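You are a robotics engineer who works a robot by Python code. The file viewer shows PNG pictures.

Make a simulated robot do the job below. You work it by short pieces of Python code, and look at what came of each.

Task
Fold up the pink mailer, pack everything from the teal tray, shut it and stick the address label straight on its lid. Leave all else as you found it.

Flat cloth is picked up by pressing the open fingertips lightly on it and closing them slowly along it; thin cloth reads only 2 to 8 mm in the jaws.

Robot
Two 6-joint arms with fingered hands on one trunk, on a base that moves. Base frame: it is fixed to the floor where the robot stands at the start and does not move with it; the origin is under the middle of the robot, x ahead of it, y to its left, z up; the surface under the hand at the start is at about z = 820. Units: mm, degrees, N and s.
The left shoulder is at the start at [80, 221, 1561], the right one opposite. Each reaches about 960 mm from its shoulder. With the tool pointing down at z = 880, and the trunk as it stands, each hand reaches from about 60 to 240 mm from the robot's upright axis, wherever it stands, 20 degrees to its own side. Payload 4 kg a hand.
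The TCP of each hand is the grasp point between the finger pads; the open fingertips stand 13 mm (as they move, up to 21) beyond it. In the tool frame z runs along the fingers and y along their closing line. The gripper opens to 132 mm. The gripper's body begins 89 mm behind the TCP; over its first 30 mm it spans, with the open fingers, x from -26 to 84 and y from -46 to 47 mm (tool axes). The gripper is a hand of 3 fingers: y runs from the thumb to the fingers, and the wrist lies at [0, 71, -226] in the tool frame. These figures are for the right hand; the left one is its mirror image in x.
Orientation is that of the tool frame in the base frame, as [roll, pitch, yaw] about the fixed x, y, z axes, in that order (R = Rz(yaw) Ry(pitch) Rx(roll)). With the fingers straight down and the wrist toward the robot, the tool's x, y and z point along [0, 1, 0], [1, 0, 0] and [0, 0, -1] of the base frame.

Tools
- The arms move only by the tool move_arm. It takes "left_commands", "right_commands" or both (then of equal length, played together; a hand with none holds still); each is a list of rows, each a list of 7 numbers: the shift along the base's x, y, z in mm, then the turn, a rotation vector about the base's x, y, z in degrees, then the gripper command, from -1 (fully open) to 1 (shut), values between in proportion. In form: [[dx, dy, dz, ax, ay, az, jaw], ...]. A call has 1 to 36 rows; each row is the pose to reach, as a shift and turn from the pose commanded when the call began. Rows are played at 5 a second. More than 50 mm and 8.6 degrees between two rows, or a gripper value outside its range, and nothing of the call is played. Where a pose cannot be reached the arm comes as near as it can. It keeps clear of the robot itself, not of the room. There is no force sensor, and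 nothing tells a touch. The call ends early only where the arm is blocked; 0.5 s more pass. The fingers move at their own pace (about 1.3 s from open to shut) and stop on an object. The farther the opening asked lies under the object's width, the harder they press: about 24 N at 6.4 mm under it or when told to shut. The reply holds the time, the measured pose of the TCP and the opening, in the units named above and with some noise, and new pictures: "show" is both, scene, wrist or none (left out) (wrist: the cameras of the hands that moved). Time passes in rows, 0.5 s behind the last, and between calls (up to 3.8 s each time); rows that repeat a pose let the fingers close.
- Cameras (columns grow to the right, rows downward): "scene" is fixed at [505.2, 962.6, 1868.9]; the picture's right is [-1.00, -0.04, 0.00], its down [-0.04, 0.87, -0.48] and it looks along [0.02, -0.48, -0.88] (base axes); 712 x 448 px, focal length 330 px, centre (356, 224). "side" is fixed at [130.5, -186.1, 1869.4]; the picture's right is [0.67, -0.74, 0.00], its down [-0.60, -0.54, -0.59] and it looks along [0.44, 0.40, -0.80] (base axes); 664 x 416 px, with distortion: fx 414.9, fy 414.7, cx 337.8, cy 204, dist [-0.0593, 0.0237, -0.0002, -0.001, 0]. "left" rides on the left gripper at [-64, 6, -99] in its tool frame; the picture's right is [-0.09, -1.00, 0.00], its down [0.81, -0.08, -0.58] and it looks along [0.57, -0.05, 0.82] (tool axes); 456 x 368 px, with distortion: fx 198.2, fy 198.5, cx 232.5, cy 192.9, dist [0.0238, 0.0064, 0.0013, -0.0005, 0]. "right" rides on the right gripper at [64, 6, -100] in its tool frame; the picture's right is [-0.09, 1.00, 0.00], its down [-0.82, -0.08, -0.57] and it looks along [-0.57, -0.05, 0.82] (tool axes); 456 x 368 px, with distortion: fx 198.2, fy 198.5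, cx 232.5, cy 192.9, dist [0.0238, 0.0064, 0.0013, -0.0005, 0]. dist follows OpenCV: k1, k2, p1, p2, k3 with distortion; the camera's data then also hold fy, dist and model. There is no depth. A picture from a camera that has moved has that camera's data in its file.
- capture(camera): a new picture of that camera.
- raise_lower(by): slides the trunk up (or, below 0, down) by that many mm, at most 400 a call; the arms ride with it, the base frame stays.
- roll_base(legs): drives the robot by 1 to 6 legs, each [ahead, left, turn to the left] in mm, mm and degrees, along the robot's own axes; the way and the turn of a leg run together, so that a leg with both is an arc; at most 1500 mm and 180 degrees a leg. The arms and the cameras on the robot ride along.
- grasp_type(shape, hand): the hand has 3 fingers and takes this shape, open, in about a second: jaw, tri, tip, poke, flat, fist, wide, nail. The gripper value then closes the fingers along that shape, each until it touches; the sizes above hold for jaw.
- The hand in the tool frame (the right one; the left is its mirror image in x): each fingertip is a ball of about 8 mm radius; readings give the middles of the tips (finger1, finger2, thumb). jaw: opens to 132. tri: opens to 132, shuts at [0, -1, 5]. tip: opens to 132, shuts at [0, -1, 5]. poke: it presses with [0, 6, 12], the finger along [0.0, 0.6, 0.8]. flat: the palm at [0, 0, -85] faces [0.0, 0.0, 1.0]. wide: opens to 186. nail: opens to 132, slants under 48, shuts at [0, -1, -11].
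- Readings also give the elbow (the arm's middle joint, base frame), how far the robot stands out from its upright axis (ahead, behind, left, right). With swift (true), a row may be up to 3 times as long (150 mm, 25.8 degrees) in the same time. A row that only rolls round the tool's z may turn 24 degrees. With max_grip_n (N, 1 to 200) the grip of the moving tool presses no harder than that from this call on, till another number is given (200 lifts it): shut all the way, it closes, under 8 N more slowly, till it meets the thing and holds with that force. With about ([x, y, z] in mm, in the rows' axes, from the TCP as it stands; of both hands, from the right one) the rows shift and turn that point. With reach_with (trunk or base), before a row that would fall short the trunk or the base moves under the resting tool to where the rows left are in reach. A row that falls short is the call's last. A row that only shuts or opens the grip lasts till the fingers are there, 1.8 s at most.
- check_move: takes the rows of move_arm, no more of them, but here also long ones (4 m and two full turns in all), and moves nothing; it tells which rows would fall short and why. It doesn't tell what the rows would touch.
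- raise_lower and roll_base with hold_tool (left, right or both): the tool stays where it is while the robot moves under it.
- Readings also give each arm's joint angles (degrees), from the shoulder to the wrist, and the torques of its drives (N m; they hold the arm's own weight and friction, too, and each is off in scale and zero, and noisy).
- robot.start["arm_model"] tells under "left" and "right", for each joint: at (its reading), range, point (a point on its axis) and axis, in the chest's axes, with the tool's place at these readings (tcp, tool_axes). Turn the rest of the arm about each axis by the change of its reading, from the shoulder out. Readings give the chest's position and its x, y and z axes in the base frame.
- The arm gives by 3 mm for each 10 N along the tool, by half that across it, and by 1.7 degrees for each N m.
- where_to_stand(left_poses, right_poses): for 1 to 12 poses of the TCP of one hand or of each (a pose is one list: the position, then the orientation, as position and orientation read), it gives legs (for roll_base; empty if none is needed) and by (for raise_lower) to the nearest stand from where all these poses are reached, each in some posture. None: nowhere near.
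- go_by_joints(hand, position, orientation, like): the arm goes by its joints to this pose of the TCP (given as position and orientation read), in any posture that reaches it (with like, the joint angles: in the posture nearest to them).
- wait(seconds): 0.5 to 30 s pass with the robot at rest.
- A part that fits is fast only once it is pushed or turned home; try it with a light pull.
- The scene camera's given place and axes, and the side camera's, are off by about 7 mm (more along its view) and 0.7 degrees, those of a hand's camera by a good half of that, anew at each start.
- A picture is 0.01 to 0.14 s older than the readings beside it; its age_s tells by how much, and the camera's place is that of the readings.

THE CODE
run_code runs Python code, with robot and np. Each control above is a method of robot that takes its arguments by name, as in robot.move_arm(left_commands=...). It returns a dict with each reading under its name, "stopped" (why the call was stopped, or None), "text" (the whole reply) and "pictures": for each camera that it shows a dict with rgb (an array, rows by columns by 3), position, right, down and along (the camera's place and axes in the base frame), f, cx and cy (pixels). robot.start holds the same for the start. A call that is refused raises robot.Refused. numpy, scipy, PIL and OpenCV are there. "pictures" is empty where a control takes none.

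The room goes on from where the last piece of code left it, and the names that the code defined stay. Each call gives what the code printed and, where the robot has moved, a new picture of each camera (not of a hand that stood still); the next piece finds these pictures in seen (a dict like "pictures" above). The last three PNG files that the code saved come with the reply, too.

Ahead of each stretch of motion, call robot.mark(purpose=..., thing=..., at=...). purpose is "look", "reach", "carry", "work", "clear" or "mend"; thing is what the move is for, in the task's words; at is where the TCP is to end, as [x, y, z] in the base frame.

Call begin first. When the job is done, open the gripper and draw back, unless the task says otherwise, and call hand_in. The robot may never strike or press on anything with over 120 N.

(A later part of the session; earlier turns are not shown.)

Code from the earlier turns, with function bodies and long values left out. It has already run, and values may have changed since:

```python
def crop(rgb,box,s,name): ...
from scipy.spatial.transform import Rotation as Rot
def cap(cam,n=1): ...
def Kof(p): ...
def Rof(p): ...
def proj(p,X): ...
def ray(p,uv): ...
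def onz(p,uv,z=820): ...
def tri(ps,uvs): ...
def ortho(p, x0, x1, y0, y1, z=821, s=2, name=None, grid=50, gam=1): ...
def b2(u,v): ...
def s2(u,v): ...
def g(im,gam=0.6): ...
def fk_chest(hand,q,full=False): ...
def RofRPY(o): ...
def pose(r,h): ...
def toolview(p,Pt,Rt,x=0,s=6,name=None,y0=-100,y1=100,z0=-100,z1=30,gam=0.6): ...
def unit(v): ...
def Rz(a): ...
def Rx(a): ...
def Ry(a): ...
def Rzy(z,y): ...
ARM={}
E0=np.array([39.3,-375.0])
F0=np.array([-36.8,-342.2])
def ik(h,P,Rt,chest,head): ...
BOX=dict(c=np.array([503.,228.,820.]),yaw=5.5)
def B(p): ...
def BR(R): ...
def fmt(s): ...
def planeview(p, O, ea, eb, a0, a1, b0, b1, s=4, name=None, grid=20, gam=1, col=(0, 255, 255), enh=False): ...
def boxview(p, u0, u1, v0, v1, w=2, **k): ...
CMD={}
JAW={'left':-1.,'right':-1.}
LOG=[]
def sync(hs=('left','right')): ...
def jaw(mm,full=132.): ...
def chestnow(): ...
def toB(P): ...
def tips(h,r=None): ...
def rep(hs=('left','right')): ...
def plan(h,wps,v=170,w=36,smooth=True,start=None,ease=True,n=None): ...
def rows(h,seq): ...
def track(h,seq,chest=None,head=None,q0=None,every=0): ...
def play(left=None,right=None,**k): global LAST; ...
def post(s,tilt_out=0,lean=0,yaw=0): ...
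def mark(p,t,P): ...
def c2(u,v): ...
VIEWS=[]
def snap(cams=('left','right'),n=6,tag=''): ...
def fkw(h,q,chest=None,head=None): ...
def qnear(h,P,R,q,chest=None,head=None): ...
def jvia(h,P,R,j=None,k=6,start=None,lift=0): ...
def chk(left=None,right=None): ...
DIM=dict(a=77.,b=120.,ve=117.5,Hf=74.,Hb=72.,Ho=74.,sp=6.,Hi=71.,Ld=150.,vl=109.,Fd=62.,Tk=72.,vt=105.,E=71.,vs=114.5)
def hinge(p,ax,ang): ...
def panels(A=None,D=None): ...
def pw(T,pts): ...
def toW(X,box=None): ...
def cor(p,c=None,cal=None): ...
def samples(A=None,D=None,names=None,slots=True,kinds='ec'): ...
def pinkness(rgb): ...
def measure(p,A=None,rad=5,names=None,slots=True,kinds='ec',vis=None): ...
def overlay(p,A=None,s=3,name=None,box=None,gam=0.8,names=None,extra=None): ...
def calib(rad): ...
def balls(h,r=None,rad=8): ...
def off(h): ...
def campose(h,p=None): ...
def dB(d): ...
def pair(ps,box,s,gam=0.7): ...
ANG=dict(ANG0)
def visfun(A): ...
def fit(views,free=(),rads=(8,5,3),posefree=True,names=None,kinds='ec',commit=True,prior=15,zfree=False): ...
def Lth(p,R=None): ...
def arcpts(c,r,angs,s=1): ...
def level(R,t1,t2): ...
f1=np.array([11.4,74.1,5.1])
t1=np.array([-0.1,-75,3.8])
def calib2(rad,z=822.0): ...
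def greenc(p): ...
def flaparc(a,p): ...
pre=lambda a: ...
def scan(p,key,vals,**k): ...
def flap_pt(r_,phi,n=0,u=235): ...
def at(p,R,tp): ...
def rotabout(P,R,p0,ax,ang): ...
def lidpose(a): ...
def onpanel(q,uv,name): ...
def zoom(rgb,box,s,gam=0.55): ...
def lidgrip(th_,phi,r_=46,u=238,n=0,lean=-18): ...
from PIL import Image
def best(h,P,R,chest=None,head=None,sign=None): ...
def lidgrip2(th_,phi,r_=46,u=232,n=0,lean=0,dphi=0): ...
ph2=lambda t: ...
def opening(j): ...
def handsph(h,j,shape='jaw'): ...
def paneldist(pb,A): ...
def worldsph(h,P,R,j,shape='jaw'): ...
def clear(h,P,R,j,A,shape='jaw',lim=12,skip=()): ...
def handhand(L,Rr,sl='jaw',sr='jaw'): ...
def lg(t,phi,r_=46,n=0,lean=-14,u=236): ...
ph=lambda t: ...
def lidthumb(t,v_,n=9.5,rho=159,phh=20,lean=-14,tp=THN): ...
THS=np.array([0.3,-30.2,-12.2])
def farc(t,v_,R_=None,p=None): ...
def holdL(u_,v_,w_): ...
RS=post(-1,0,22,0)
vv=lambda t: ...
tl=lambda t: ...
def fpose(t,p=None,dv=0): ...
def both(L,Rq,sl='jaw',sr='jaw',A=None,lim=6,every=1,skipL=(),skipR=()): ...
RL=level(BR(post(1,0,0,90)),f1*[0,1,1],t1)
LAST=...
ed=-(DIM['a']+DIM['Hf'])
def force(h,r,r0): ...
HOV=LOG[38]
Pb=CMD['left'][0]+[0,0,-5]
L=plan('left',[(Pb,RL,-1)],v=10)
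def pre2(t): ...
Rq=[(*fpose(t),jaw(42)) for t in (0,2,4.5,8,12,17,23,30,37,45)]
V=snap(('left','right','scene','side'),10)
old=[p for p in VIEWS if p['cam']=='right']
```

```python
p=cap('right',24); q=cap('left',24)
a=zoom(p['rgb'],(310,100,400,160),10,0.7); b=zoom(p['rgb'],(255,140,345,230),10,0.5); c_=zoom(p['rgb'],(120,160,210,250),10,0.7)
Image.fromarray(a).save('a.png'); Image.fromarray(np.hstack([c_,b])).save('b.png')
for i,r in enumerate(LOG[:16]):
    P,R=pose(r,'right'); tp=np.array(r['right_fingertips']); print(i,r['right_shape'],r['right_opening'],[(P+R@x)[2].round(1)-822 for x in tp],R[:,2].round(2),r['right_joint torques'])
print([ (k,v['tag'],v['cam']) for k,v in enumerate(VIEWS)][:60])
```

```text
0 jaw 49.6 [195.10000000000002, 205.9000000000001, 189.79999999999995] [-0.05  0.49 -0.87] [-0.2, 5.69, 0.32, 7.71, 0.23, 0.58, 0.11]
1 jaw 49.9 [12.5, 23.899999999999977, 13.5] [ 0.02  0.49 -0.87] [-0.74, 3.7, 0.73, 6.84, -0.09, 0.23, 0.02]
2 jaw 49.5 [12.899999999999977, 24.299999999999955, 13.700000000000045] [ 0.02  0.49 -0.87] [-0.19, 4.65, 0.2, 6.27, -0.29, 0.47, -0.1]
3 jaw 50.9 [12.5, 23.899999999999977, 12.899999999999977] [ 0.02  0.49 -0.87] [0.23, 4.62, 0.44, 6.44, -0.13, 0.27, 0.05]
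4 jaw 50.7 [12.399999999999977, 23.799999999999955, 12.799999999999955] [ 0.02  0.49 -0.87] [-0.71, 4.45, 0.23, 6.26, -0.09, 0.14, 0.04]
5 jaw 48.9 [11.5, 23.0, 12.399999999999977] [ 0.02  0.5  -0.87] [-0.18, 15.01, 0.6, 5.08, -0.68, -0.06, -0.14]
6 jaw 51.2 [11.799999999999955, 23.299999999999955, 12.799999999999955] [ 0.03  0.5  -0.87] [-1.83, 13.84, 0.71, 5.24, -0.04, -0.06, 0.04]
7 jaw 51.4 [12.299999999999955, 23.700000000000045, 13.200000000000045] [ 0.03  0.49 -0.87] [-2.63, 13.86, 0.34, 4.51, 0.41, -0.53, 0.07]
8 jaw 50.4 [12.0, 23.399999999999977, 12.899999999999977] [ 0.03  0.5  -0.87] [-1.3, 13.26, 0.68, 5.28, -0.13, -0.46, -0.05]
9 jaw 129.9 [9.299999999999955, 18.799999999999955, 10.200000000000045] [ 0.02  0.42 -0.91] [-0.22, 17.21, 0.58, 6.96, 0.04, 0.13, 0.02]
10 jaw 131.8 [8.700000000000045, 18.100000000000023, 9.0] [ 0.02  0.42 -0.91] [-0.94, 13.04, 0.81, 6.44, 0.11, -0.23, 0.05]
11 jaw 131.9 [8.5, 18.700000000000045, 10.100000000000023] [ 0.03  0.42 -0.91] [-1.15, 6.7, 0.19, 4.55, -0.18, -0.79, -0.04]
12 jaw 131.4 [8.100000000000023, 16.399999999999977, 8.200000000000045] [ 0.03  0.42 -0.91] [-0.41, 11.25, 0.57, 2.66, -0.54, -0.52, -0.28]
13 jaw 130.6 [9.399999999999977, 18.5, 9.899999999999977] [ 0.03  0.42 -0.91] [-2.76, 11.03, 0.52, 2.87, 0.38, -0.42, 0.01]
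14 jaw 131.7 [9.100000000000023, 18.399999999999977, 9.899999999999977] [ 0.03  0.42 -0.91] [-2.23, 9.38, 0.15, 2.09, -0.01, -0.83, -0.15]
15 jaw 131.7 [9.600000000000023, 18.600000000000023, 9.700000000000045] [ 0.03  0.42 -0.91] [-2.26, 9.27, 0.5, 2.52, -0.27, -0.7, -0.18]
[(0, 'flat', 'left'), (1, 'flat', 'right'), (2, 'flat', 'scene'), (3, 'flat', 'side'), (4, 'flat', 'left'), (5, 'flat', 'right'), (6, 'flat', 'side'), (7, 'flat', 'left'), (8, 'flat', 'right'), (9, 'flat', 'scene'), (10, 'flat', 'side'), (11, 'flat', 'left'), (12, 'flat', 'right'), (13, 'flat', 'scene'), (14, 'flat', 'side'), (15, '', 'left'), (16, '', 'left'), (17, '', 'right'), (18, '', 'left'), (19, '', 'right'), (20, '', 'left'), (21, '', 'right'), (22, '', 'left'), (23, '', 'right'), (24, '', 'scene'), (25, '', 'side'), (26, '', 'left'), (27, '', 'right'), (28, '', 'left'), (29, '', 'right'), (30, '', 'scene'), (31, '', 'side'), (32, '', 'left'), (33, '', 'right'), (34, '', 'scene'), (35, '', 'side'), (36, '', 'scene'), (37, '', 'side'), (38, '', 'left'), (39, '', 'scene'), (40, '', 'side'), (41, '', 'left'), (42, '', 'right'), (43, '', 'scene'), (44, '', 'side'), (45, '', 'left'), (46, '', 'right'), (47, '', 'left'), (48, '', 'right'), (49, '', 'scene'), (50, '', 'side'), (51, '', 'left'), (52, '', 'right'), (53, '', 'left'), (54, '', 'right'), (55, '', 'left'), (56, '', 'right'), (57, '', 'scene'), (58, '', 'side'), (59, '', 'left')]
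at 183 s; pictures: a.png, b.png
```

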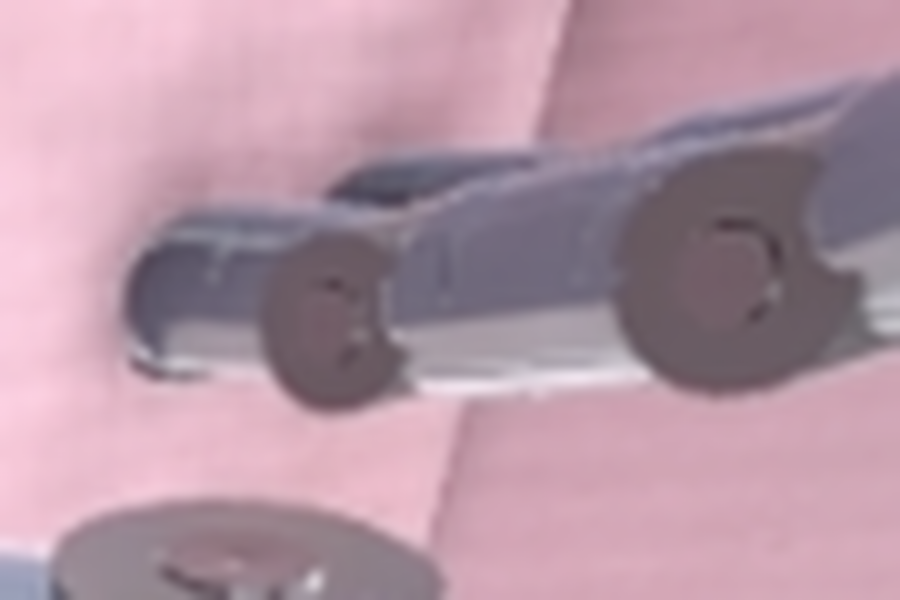

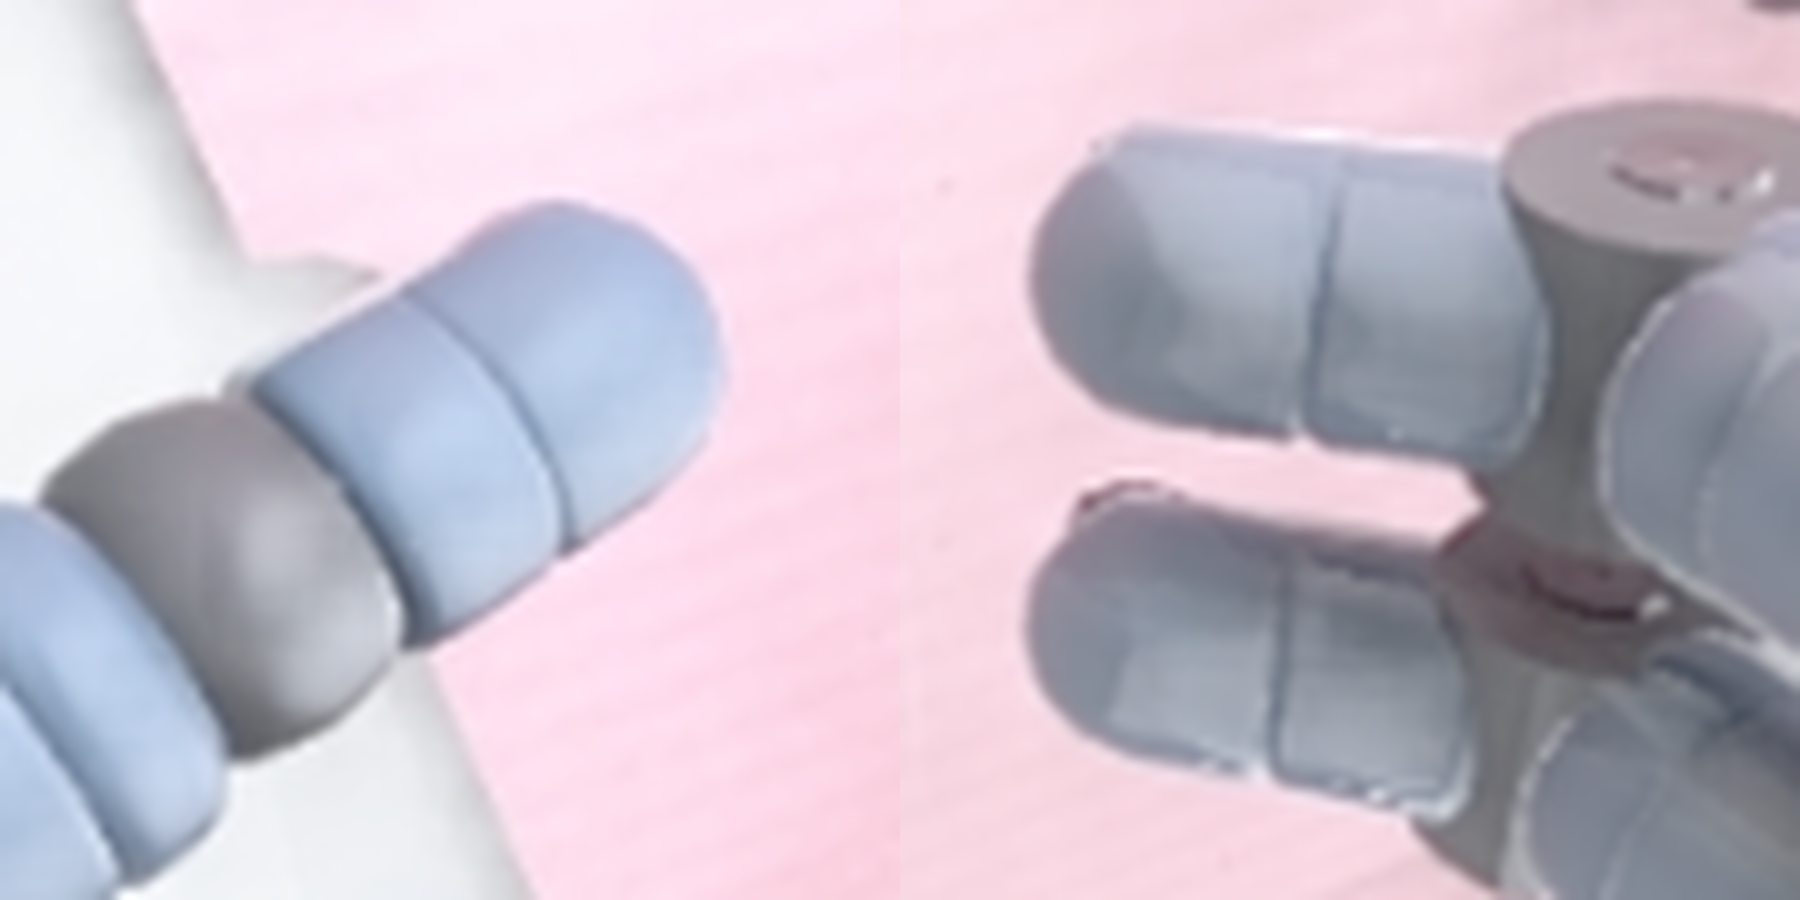

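```python
p['cam']='right'; pc=cor(p); P,R=pose(LAST,'right')
def tpl(uv,x):
    d=ray(pc,uv); d=d[1] if isinstance(d,tuple) else d; d=np.array(d).ravel(); o=R.T@(pc['position']-P); d=R.T@d; return (o+d*(x-o[0])/d[0]).round(1)
px=lambda X,Y:(255+(X-900)/10-0.45,140+Y/10-0.45); pt=lambda X,Y:(120+X/10-0.45,160+Y/10-0.45)
for nm,uv,xs in (('f1 joint disc',px(1690,175),(20,22)),('f2 joint disc',px(1600,580),(-4,-2)),('f1 tip ball',px(1170,285),(12,)),('f2 tip ball',px(1150,625),(-12,)),('f2 nail front',px(1075,515),(-12,-8,-6,-4)),('f2 nail corner',px(1105,487),(-8,-6,-4)),('f2 nail rear',px(1170,487),(-8,-6,-4)),('th ball',pt(575,345),(0,)),('th joint',pt(225,580),(0,))):
    print(nm,[tpl(uv,x) for x in xs])
print(LAST['right_fingertips'])
```

```text
f1 joint disc [array([ 20. ,  50.2, -20.4]), array([ 22. ,  48.3, -24.2])]
f2 joint disc [array([ -4. ,  51.2, -18.4]), array([ -2. ,  49.9, -20.9])]
f1 tip ball [array([ 12. ,  29.7, -11.9])]
f2 tip ball [array([-12. ,  30.1,  -9.3])]
f2 nail front [array([-12. ,  27.7,   2.3]), array([-8. , 26.7, -3.3]), array([-6. , 26.2, -6. ]), array([-4. , 25.7, -8.8])]
f2 nail corner [array([-8. , 29. , -0.6]), array([-6. , 28.4, -3.5]), array([-4. , 27.8, -6.3])]
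f2 nail rear [array([-8. , 32.8, -1.2]), array([-6. , 32.1, -4. ]), array([-4. , 31.5, -6.9])]
th ball [array([  0. , -28. ,  -9.7])]
th joint [array([  0. , -41.4, -27.6])]
[[12.2, 29.0, -11.3], [-11.4, 28.6, -10.8], [0.3, -29.9, -12.0]]
at 183 s; pictures: none, as the robot has not moved
```

```python
ANG['F']=0
P0,R0=CMD['left']; Q=Rot.from_rotvec(dB((1,0,0))*np.radians(2.5)).as_matrix()
ctr=P0+R0@np.array([0,0,4.5]); Pn=ctr+Q@(P0-ctr)+[0,0,-7]; Rn=Q@R0
print([toB(Pn+Rn@x).round(1) for x in (f1,t1)])
L=plan('left',[(Pn,Rn,-1)],v=12)
vv=lambda t: np.interp(t,[0,95,150],[38,38,-35])
print([handhand((*holdL(40,92,8),-1),(*fpose(t),jaw(42)),'jaw','nail') for t in (50,65,80,95,110,125)])
Rq=plan('right',[(*at((ed-8,36,28),RS,THS),None),(*at((ed-9,38,7),RS,THS),None,45)],v=110)
Rq+=plan('right',[(*at((ed+9.5,38,7),RS,THS),None)],start=Rq[-1],n=4,ease=False)
mark('mend','front wall of the pink mailer',Rq[-1][0]); play(L,Rq); rep()
print('holder',force('left',LAST,HOV),'scoop',force('right',LAST,HOV))
V=snap(('left','right','scene'),4)
fit([V['right'],V['scene'],V['left']],free=('F',),rads=(6,4,3))
Image.fromarray(zoom(V['right']['rgb'],(110,130,270,270),6,1.6)).save('a.png')
```

```text
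[array([ 48.5,  17.5, -14.7]), array([ 39.3, 166.6,  -8.2])]
[(27, 'cam', 'f1'), (17, 'cam', 'f1'), (11, 'cam', 'f1'), (14, 'cam', 'f1'), (18, 'wrist', 'wrist'), (22, 'f2', 'f1tip')]
t 185.3 stopped None chest [38.7, 201.3, 1562.0]
left tcpB [40.8 89.7 11.9] err [ 2.5 -1.8 18.9] [-2.1 -1.6  0.3] open 132.1 nail
   tips tool [[-11.8, 73.7, 5.1], [12.3, 74.0, 5.8], [-0.4, -74.7, 3.8]] 
   tips box [[28.3, 16.1, 7.1], [52.4, 15.6, 6.8], [41.2, 164.4, 7.6]]
   q [-27.1, 23.9, 0.0, 41.6, -32.0, -90.3, -47.9] tau [-4.82, -1.29, -1.41, -3.6, 2.64, 2.99, -0.09]
right tcpB [-116.6   38.5   10. ] err [-9.2  0.8  3. ] [-0.2  0.6  0.1] open 45.0 nail
   tips tool [[12.2, 29.0, -11.3], [-11.4, 28.6, -10.8], [0.2, -35.2, -11.5]] 
   tips box [[-93.7, 50.8, 31.1], [-93.9, 27.2, 30.5], [-153.6, 38.6, 7.9]]
   q [-39.9, -3.7, 0.0, 80.0, 9.8, -92.5, 30.8] tau [2.7, 13.66, 0.55, 7.58, -1.94, 2.46, 0.09]
holder [  1.   -7.  -43.3] scoop [15.5 -0.5 -9.7]
fit n [140, 369, 84] med 0.22 c [516.49 224.56 822.  ] yaw 13.89 {'F': 0.7}
at 185 s; pictures: scene, right, side, a.png
```

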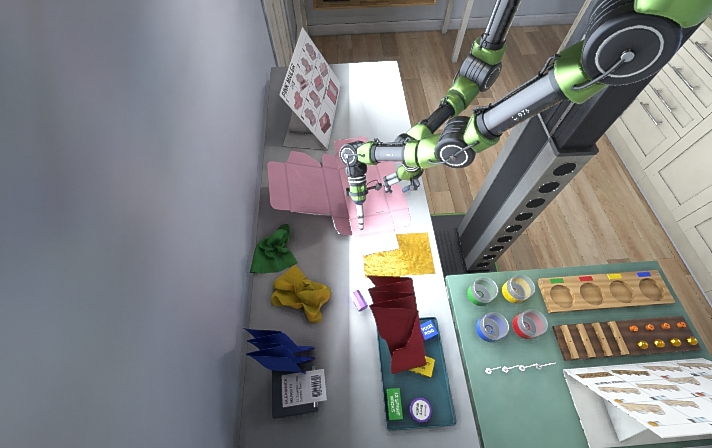

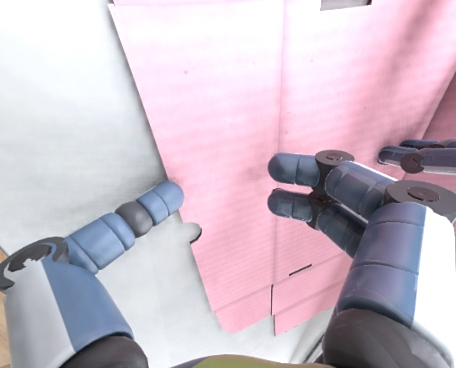

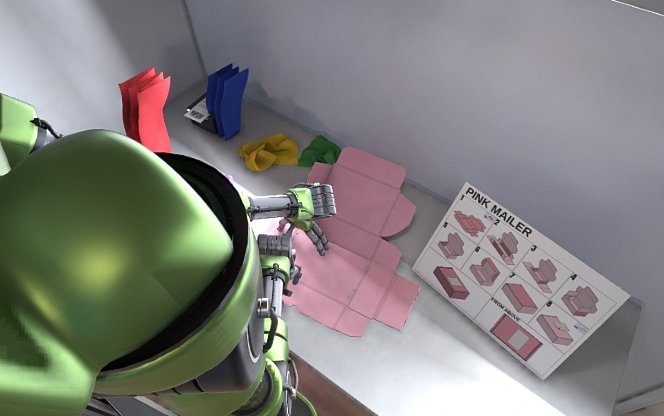

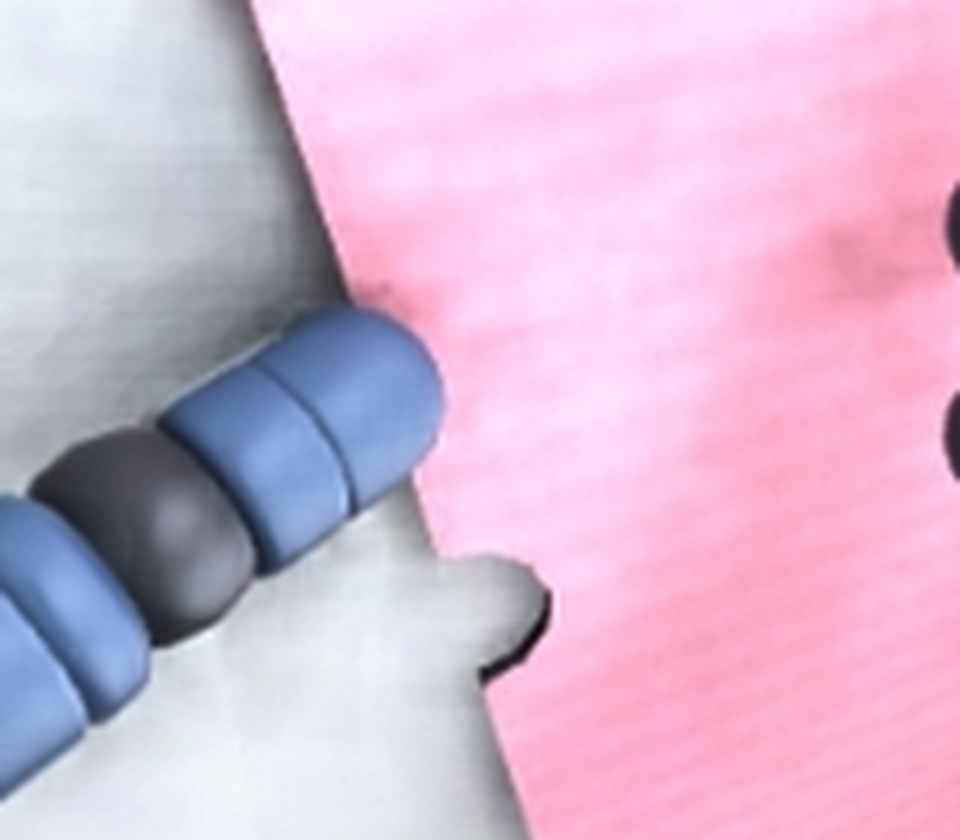

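```python
def pre2(t): return np.interp(t,[0,15,30,50,70,95,125,170],[9.5,9.5,8.5,7,5.5,4.5,13,16])
OFF=dB((3.5,0,-1.5))
def fp(t,**k):
    P,R=fpose(t,**k); return (P+OFF,R,jaw(42))
Rq=[fp(t) for t in (1,3.5,7,12,18,25,33,42,52,63,74,85,95)]
mark('work','front wall of the pink mailer',Rq[-1][0]); play(None,Rq); rep(('right',))
print('holder',force('left',LAST,HOV),'scoop',force('right',LAST,HOV))
V=snap(('left','right','scene'),4)
```

```text
t 187.1 stopped None chest [40.5, 201.5, 1561.2]
right tcpB [-117.    36.9   27.4] err [-78.8  -0.8 -49.5] [-5.  -0.6  0. ] open 42.8 nail
   tips tool [[12.2, 29.0, -11.3], [-11.4, 28.6, -10.8], [0.2, -31.7, -11.0]] 
   tips box [[-94.1, 49.2, 48.4], [-94.3, 25.6, 48.0], [-150.5, 37.1, 26.1]]
   q [-39.9, -4.7, 0.0, 84.1, 9.6, -95.7, 31.3] tau [2.49, 17.8, 0.36, 11.38, -2.44, 3.25, 0.11]
holder [ -3.   -5.6 -41.6] scoop [18. -0. -1.]
at 187 s; pictures: scene, right, side
```

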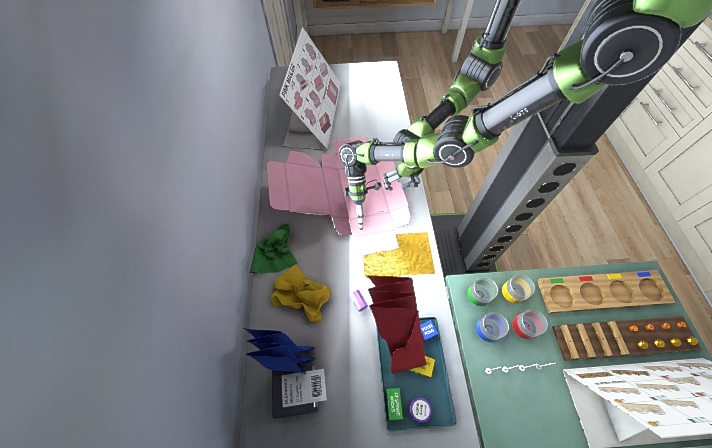

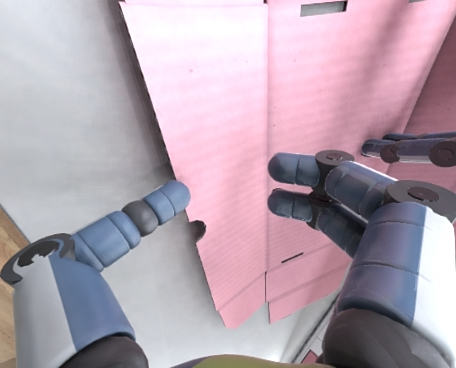

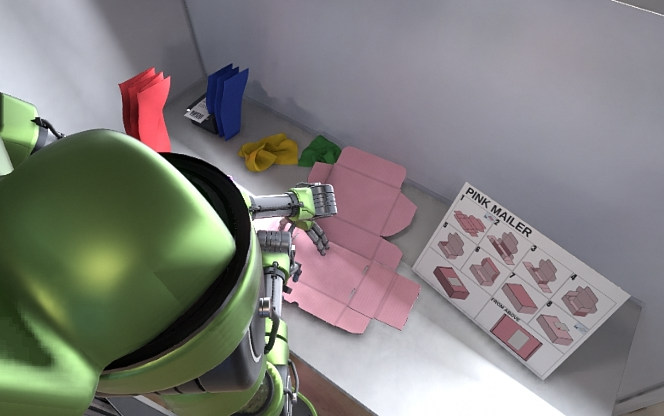

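```python
print(LAST['text'][:1500])
ANG['F']=13
fit([V['right'],V['scene'],V['left']],free=('F',),rads=(8,6,4,3))
for t in (7,12,18,25): print(t,toB(fp(t)[0]).round(1))
print(toB(pose(LAST,'right')[0]))
```

```text
t: 187.1
left_position: [536.8, 320.3, 833.4]
left_orientation: [179.8, -0.7, 13.5]
left_opening: 132.1
left_shape: nail
left_fingertips: [[-12.2, 74.8, 5.6], [12.6, 74.3, 5.3], [-0.4, -74.7, 3.8]]
left_joint angles: [-27.1, 24.3, 0.0, 41.0, -32.0, -90.4, -47.8]
left_joint torques: [-5.37, -3.6, -1.45, -4.75, 2.79, 2.1, -0.47]
left_elbow: [280.4, 362.5, 1235.3]
right_position: [394.1, 232.3, 849.4]
right_orientation: [158.6, 0.3, 103.9]
right_opening: 42.8
right_shape: nail
right_fingertips: [[12.2, 29.0, -11.3], [-11.4, 28.6, -10.8], [0.2, -31.7, -11.0]]
right_joint angles: [-39.9, -4.7, 0.0, 84.1, 9.6, -95.7, 31.3]
right_joint torques: [2.49, 17.8, 0.36, 11.38, -2.44, 3.25, 0.11]
right_elbow: [151.7, -3.3, 1185.5]
right hand out of reach, approached as far as the arm can: row 6 (row 6: the arm would meet the other arm; short by 8.0 mm and 0.0 degrees)
right joints allow a turn about the tool's z of: [120.0, 0.0]
trunk travel left (down, up): [-814.0, 26.0]
robot x, y, heading: [44.7, 202.8, 5.7]
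stands out: [564.0, 290.0, 318.0, 321.0]
chest position: [40.5, 201.5, 1561.2]
chest axes: [[0.995, 0.0995, 0.0037], [-0.0995, 0.995, -0.0004], [-0.0037, 0.0, 1.0]]
fit n [166, 363, 85] med 0.22 c [518.45 223.5  822.  ] yaw 13.93 {'F': 15.0}
7 [-106.9   37.7   16.7]
12 [-106.    37.7   22.1]
18 [-104.4   37.7   28.6]
25 [-102.    37.7   36. ]
[-118.57   38.47   27.4 ]
at 187 s; pictures: none, as the robot has not moved
```

```python
import re
def ck1(h,row): 
    t=robot.check_move(**{h+'_commands':[list(map(float,row))]})['text']; return t[:260]
d=fp(25)[0]-fp(18)[0]
for k in (-1,0,0.3,0.6,1,2):
    print(k,ck1('right',[*(k*d),0,0,0,jaw(42)]))
```

```text
-1 every row is in reach
right fingertips at the last pose, as now bent (base frame): [[421.0, 252.0, 865.0], [427.0, 229.0, 865.0], [369.0, 227.0, 843.0]]
0 every row is in reach
right fingertips at the last pose, as now bent (base frame): [[423.0, 253.0, 872.0], [429.0, 230.0, 872.0], [372.0, 228.0, 850.0]]
0.3 every row is in reach
right fingertips at the last pose, as now bent (base frame): [[424.0, 253.0, 874.0], [430.0, 230.0, 874.0], [372.0, 228.0, 853.0]]
0.6 right hand would fall short: row 1 (row 1: the arm would meet the other arm; short by 5.0 mm and 0.0 degrees; the last pose is in reach with the trunk moved by -100.0 mm; with reach_with the robot looks for a place from which the rows are in reach)
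right finge
1 right hand would fall short: row 1 (row 1: the arm would meet the other arm; short by 8.0 mm and 0.0 degrees; the last pose is in reach with the trunk moved by -100.0 mm; with reach_with the robot looks for a place from which the rows are in reach)
right finge
2 right hand would fall short: row 1 (row 1: the arm would meet the other arm; short by 16.0 mm and 0.0 degrees; the last pose is in reach with the trunk moved by -100.0 mm; with reach_with the robot looks for a place from which the rows are in reach)
right fing
at 187 s; pictures: scene, side
```

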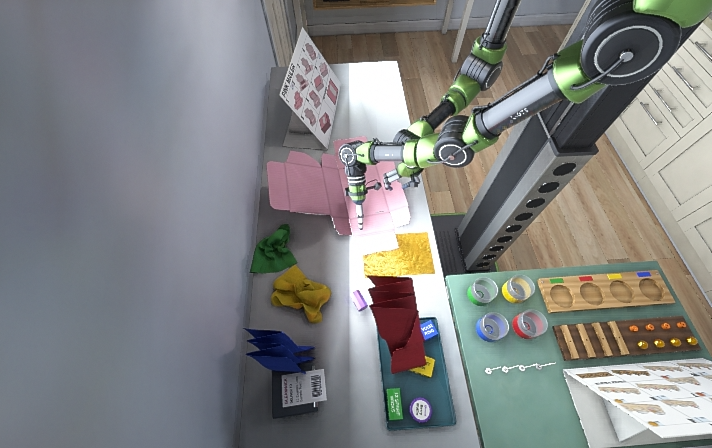

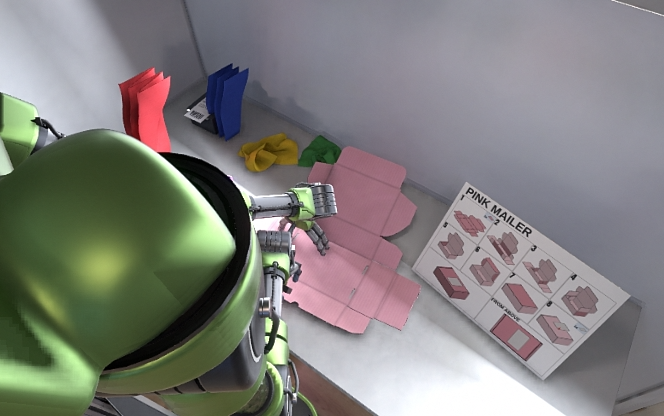

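```python
def cmdtips(h):
    t=robot.check_move(**{h+'_commands':[[0,0,0,0,0,0,float(JAW[h])]]})['text']
    return np.array(eval(re.search(h+r' fingertips at the last pose.*?: (\[\[.*?\]\])',t).group(1)))
def resync(h,R=None):
    T=cmdtips(h); tp=np.array(LAST[h+'_fingertips']); R=pose(LAST,h)[1] if R is None else R
    CMD[h]=((T-tp@R.T).mean(0),R)
_play=play
def play(left=None,right=None,**k):
    global LAST
    seqs={h:list(s) for h,s in (('left',left),('right',right)) if s}
    N=max(len(s) for s in seqs.values())
    for h in seqs: seqs[h]+= [seqs[h][-1]]*(N-len(seqs[h]))
    for i in range(0,N,36):
        a={h+'_commands':rows(h,s[i:i+36]) for h,s in seqs.items()}
        LAST=robot.move_arm(**a,**k); LOG.append(LAST)
        for h,s in seqs.items():
            e=s[i:i+36][-1]; CMD[h]=(e[0].copy(),e[1].copy()); JAW[h]=e[2]
        short=[l for l in LAST['text'].split('\n') if 'out of reach' in l]
        if LAST['stopped'] or short:
            print('STOPPED',LAST['stopped'],short)
            for h in seqs: resync(h)
            return None
    return LAST
cl=CMD['left'][0].copy(); T=cmdtips('left'); print('left cmd check',((T-np.array(LAST['left_fingertips'])@CMD['left'][1].T).mean(0)-cl).round(1))
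resync('right',BR(post(-1,0,22,0))); print(toB(CMD['right'][0]).round(1), toB(CMD['right'][0]+CMD['right'][1]@THS).round(1))
def armsegs(h,P,R,chest=None,head=None,q=None):
    c,hd=chestnow(); c=c if chest is None else chest; hd=hd if head is None else head
    A=ARM[h]; W=P+R@A['wr']; S=c+Rz(hd)@A['sh']; d=W-S; D=np.linalg.norm(d); l1=np.linalg.norm(E0); l2=np.linalg.norm(F0)
    a=(l1*l1-l2*l2+D*D)/(2*D); hh=np.sqrt(max(l1*l1-a*a,0)); e=d/D; n=np.array([0,0,-1.]); n=unit(n-e*(n@e))
    return S,S+e*a+n*hh,W
def segd(a,b,c_,d):
    s=np.linspace(0,1,30)[:,None]; return np.linalg.norm((a+(b-a)*s)[:,None]-(c_+(d-c_)*s)[None],axis=-1).min()
def armarm(L,Rr,chest=None,head=None):
    _,El,Wl=armsegs('left',*L[:2],chest,head); _,Er,Wr=armsegs('right',*Rr[:2],chest,head)
    nl=L[0]+L[1]@[0,0,-200.]; nr=Rr[0]+Rr[1]@[0,0,-200.]; bl=L[0]+L[1]@[0,0,-110.]; br=Rr[0]+Rr[1]@[0,0,-110.]
    return round(min(segd(*a,*b) for a in ((El,Wl),(Wl,nl),(nl,bl)) for b in ((Er,Wr),(Wr,nr),(nr,br))))
print(armsegs('left',*pose(LAST,'left'))[1].round(),LAST['left_elbow'], 'now',armarm(CMD['left'],CMD['right']))
tl=lambda t: np.interp(t,[18,35,60,95,150],[0,7,14,21,24])
def fp(t,p=None,dv=0):
    R=post(-1,tl(t),22,0); nail=np.array([0,0,-9.0]); x=farc(t,vv(t)+dv,p=p)
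    if t<110: x=x+nail-R@post(-1,0,22,0).T@nail*1.0 if False else x+[0,-9*np.sin(np.radians(tl(t))),0]
    P,R=at(x,R,THS); return (P+OFF,R,jaw(42))
for t in (18,25,33,45,60,80,95,110,130,150): print(t,armarm(CMD['left'],fp(t)),round(best('right',*fp(t)[:2])[0]),end=' | ')
chk(None,[fp(t) for t in (25,33,42,52,63,74,85,95,110,125,140,150)])
```

```text
left cmd check [-0.3 -0.2  0.1]
[-107.8   39.4   29.2] [-140.4   39.7   29.2]
[ 277.  356. 1241.] [280.4, 362.5, 1235.3] now 95
18 94 20 | 25 95 19 | 33 97 19 | 45 101 18 | 60 106 17 | 80 109 16 | 95 112 17 | 110 117 17 | 130 124 18 | 150 143 20 | check: ok
at 187 s; pictures: scene, side
```

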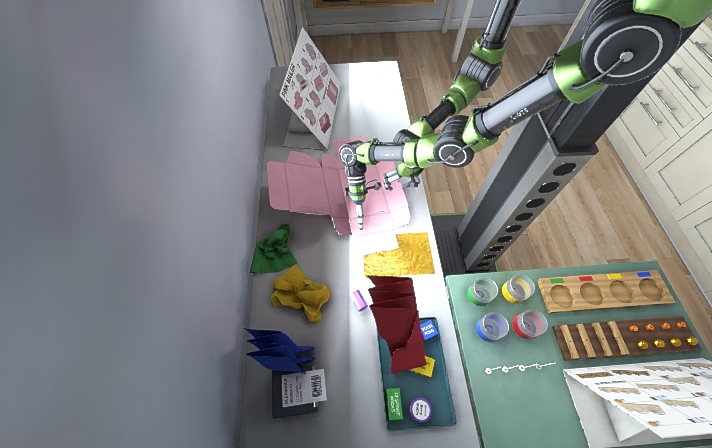

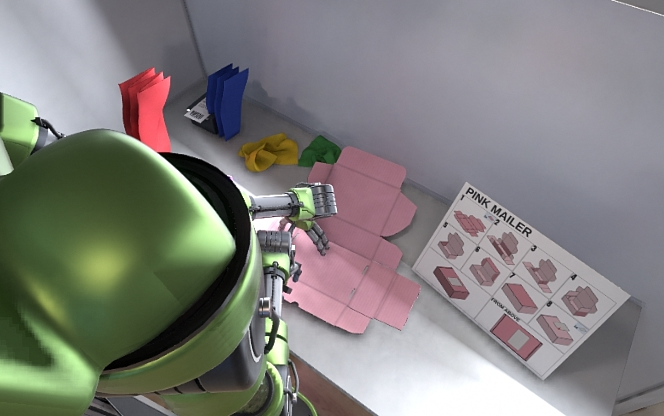

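```python
def fp(t,p=None):
    R=post(-1,tl(t),22,0); x=farc(t,vv(t)+1.5-9*np.sin(np.radians(tl(t))),p=p)
    x=x+[np.interp(t,[18,70],[0,2.5]),0,np.interp(t,[18,70],[0,-2.0])]
    return (*at(x,R,THS),jaw(42))
print(toB(fp(18)[0]).round(1))
Rq=[fp(t) for t in (22,28,35,43,52,62,73,84,95,105,115,125,135,143,147)]
if chk(None,Rq):
    mark('work','front wall of the pink mailer',Rq[-1][0]); play(None,Rq); rep(('right',))
    print('holder',force('left',LAST,HOV))
    V=snap(('left','right','scene','side'),4); ANG['F']=145
    overlay(V['right'],ANG,2,'a.png')
```

```text
[-107.9   39.2   30.1]
check: ok
t 191.5 stopped None chest [43.3, 201.1, 1561.4]
right tcpB [  3.6 -34.8  40.1] err [-0.1 -1.4  0. ] [-0.2 -0.1 -0. ] open 41.8 nail
   tips tool [[12.2, 29.0, -11.3], [-11.4, 28.6, -10.8], [-0.4, -30.3, -11.2]] 
   tips box [[26.2, -32.2, 64.5], [26.0, -53.5, 54.5], [-28.7, -34.8, 39.1]]
   q [-9.5, 6.4, 0.0, 70.2, 22.9, -95.3, -4.1] tau [-0.86, 12.21, 0.2, 6.87, 0.36, -0.22, -0.02]
holder [  0.8  -4.4 -44. ]
at 192 s; pictures: scene, right, side, a.png
```

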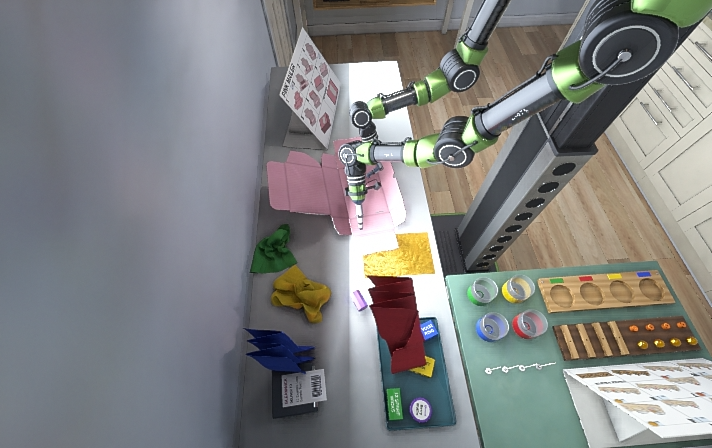

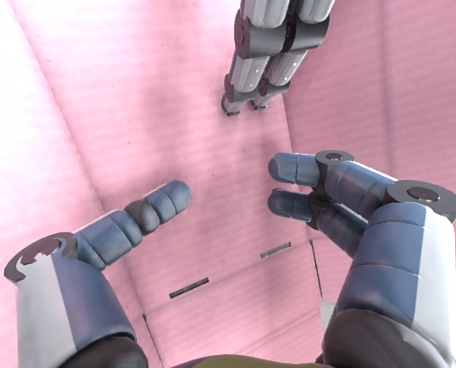

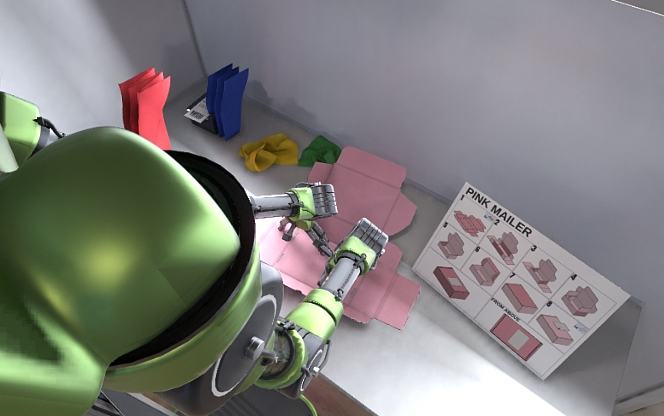

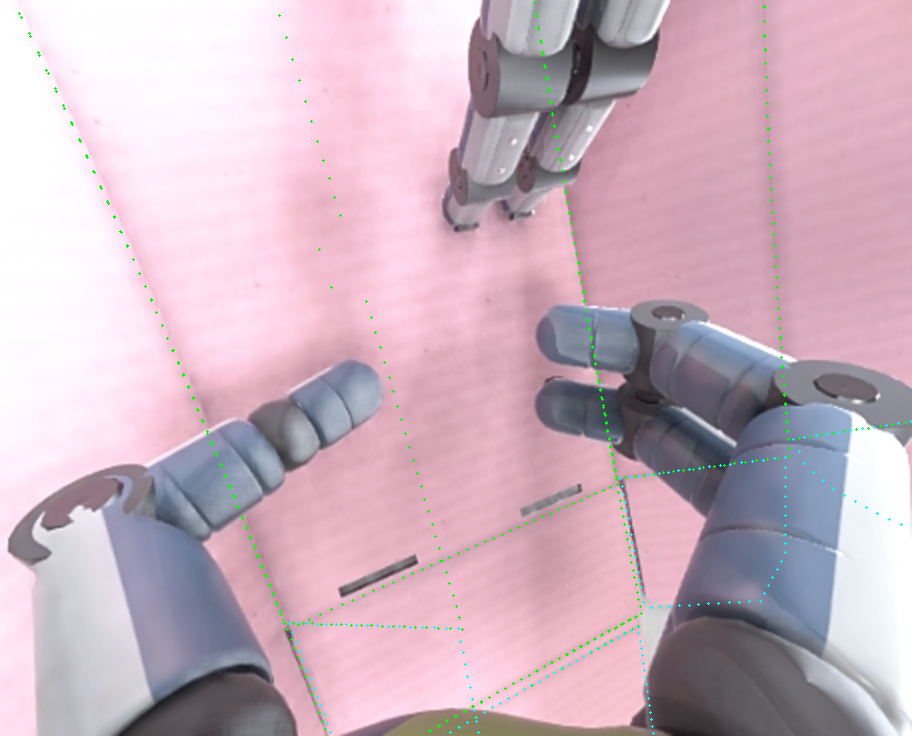

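```python
for f0 in (10,20,30):
    ANG['F']=f0; fit([V['right'],V['scene'],V['left'],V['side']],free=('F',),rads=(8,6,4,3),commit=(f0==20))
ANG['F']=20; fit([V['right'],V['scene'],V['left'],V['side']],free=('F',),rads=(8,6,4,3))
overlay(V['scene'],ANG,5,'a.png',box=(290,110,450,270),gam=1.0)
```

```text
fit n [90, 349, 86, 296] med 0.20 c [519.22 222.7  822.  ] yaw 14.04 {'F': -19.5}
fit n [91, 344, 85, 315] med 0.20 c [519.22 222.66 822.  ] yaw 14.06 {'F': 50.1}
fit n [91, 344, 85, 316] med 0.20 c [519.22 222.66 822.  ] yaw 14.06 {'F': 50.2}
fit n [91, 344, 85, 316] med 0.20 c [519.22 222.65 822.  ] yaw 14.07 {'F': 50.1}
at 192 s; pictures: a.png
```

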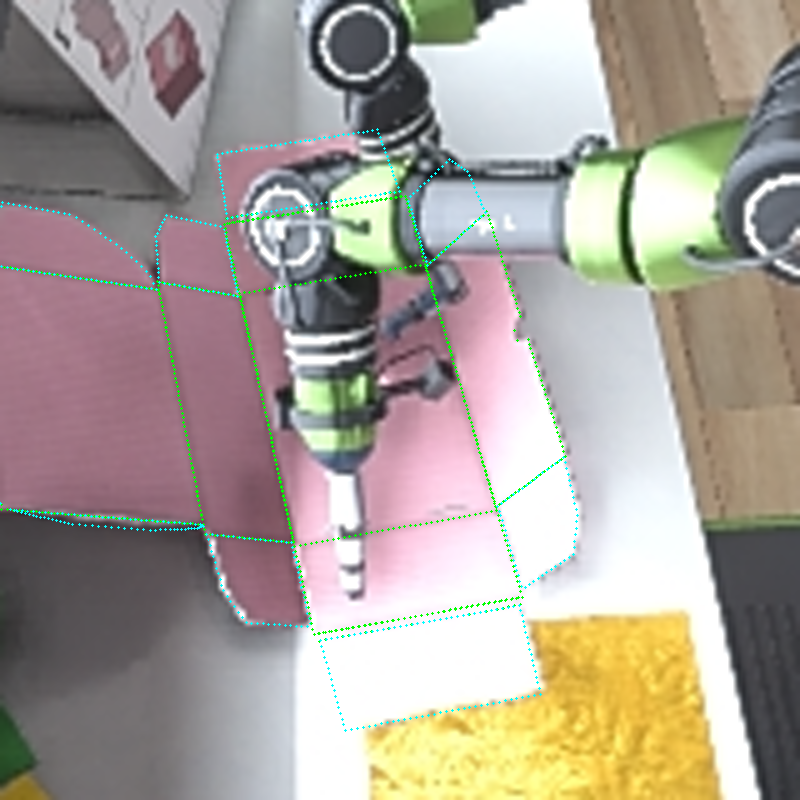

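```python
RF=post(-1,22,22,0)
def fface(t,r_=58,n=10,v_=-35):
    a=np.radians(t); return (*at((-DIM['a']-r_*np.cos(a)-n*np.sin(a),v_,1.5+r_*np.sin(a)-n*np.cos(a)),RF,THS),None)
W=[(*at((-75,-35,76),RF,THS),None),(*at((-125,-35,80),RF,THS),None),(*at((-141,-35,60),RF,THS),None),fface(50,60,15)]
Ra=plan('right',W,v=140)
Rb=plan('right',[fface(t) for t in (58,75,90,105,120,135,150)],v=110,start=Ra[-1])
both(None,Ra,'jaw','nail',skipL=('table','base','oL'))
print(min(armarm(CMD['left'],x) for x in Ra+Rb)); track('right',Ra+Rb)
if chk(None,Ra+Rb):
    mark('reach','front wall of the pink mailer',Ra[-1][0]); play(None,Ra)
    mark('work','front wall of the pink mailer',Rb[-1][0]); play(None,Rb); rep(('right',))
    V=snap(('left','right','scene','side'),4); ANG['F']=150
    fit([V['right'],V['scene'],V['left'],V['side']],free=('F',),rads=(8,6,4,3))
    overlay(V['right'],ANG,2,'a.png')
```

```text
hand-hand min (26, 'wrist', 'cam') row 0 of 7
  right 6 th/F:3 thtip/F:5
141
right 13 rows, margin 12.0 max step 8.3 end [-10.   7.  70.  21. -95.  -3.]
check: ok
t 195.4 stopped None chest [38.1, 198.8, 1560.8]
right tcpB [ -7.1 -34.4  42.8] err [-8.2  0.9  3.8] [-0.3  1.1  0.2] open 45.1 nail
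   tips tool [[12.2, 29.0, -11.3], [-11.4, 28.6, -10.8], [0.1, -31.6, -13.0]] 
   tips box [[16.0, -31.0, 66.7], [15.7, -52.6, 57.3], [-41.2, -34.5, 43.7]]
   q [-10.1, 5.6, 0.0, 72.1, 21.7, -97.3, -2.6] tau [2.45, 18.05, -0.51, 7.82, -1.04, 3.99, 0.29]
fit n [94, 332, 79, 284] med 0.19 c [519.1  222.67 822.  ] yaw 14.10 {'F': 139.7}
at 195 s; pictures: scene, right, side, a.png
```

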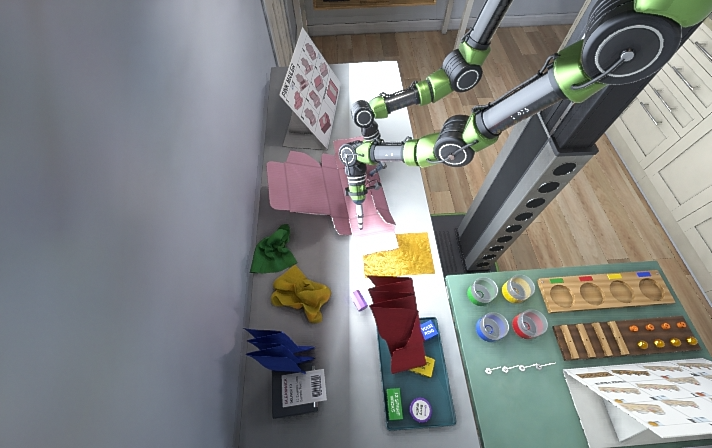

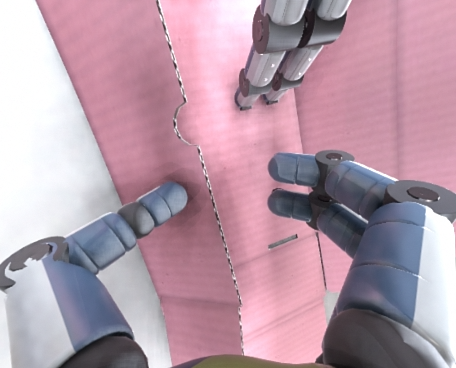

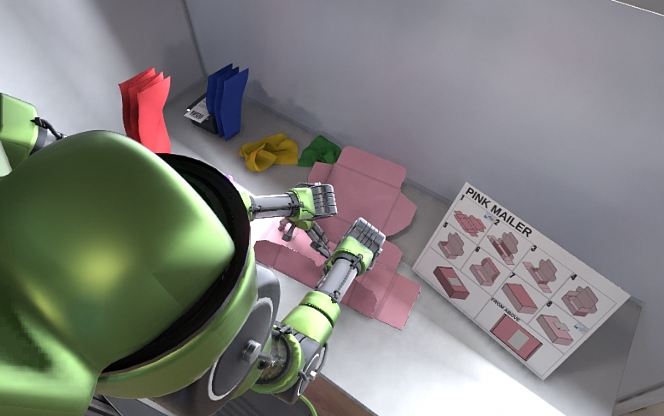

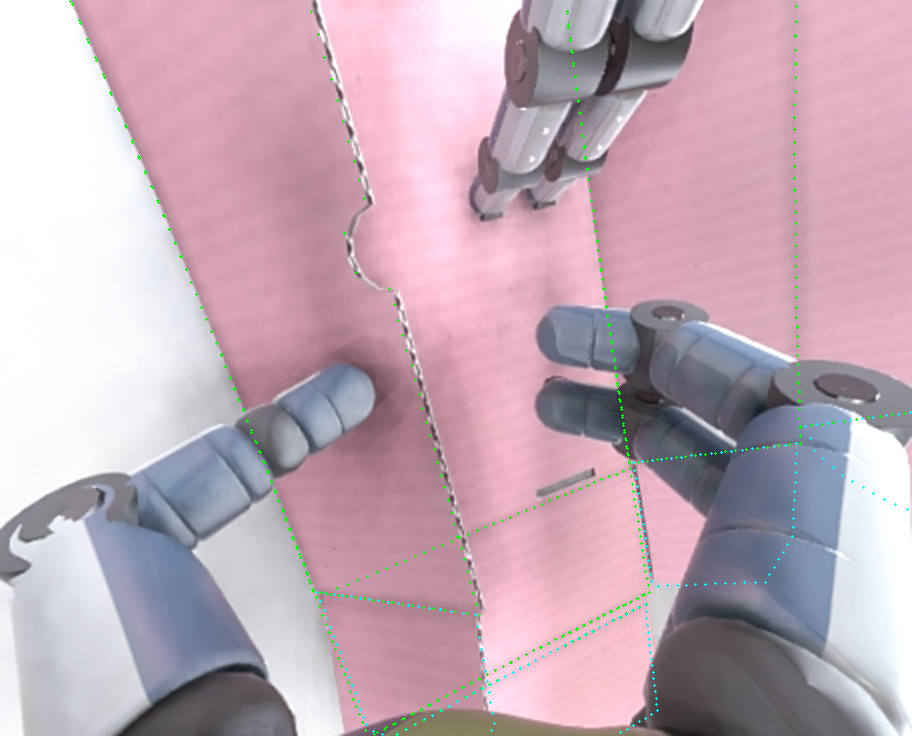

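```python
print(force('right',LAST,LOG[-3]))
Rb=plan('right',[fface(t) for t in (135,120,105,90,75,62)],v=100)
if chk(None,Rb):
    mark('clear','front wall of the pink mailer',Rb[-1][0]); play(None,Rb); rep(('right',))
    V=snap(('left','right','scene','side'),4)
    for f0 in (65,85):
        ANG['F']=f0; fit([V['right'],V['scene'],V['left'],V['side']],free=('F',),rads=(10,8,6,4,3))
    overlay(V['right'],ANG,2,'a.png')
```

```text
[ 17.7  -2.7 -14.5]
check: ok
t 197.1 stopped None chest [41.3, 201.6, 1559.5]
right tcpB [-81.2 -35.   48.3] err [-1.   0.3  0.4] [-0.1 -0.1  0.1] open 42.0 nail
   tips tool [[12.2, 29.0, -11.3], [-11.4, 28.6, -10.8], [0.4, -29.8, -11.7]] 
   tips box [[-58.5, -31.6, 72.7], [-58.7, -53.2, 63.3], [-113.2, -34.5, 48.1]]
   q [-10.7, -7.4, 0.0, 87.5, 21.8, -97.9, -1.5] tau [-0.69, 6.99, 0.6, 6.93, 0.32, -0.18, -0.06]
fit n [109, 366, 75, 308] med 0.23 c [519.32 222.17 822.  ] yaw 14.07 {'F': 71.2}
fit n [97, 366, 76, 308] med 0.21 c [519.32 222.23 822.  ] yaw 14.04 {'F': 71.4}
at 197 s; pictures: scene, right, side, a.png
```

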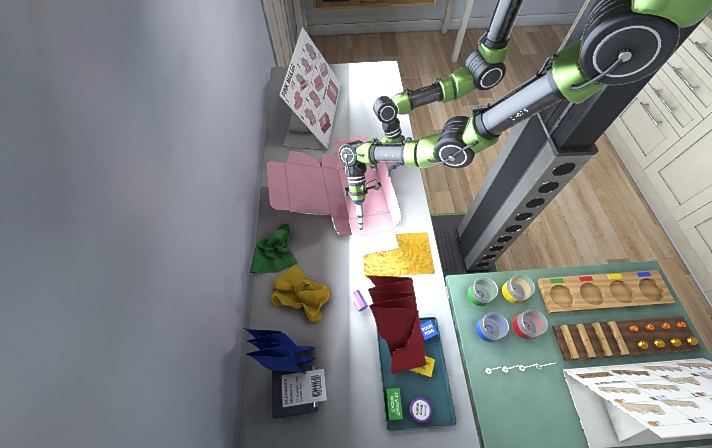

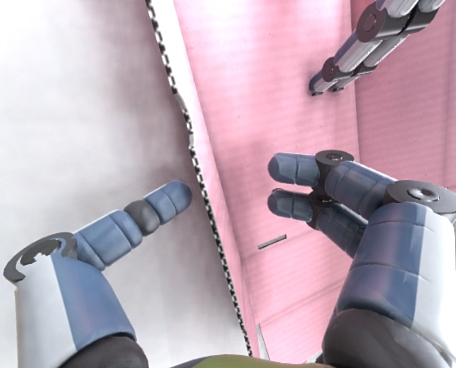

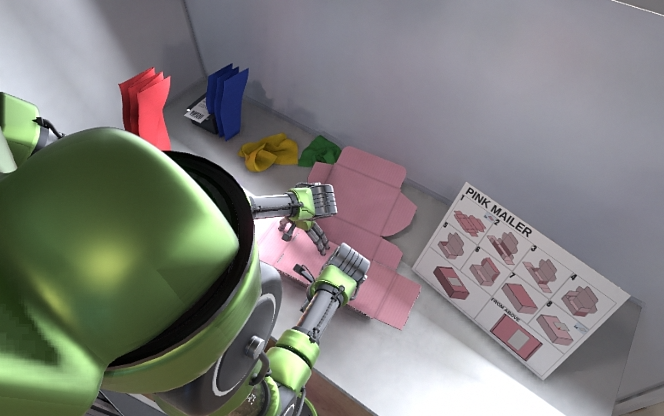

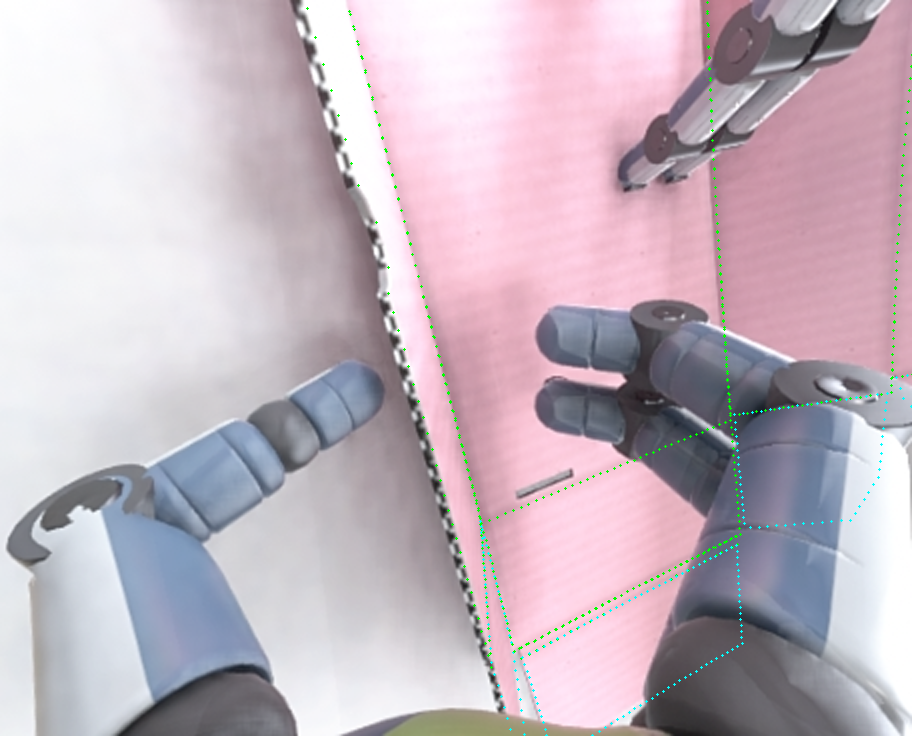

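```python
Image.fromarray(zoom(V['scene']['rgb'],(255,15,365,165),7,0.9)).save('a.png')
Image.fromarray(zoom(V['side']['rgb'],(395,165,664,400),4,0.9)).save('b.png')
```

```text
at 197 s; pictures: a.png, b.png
```

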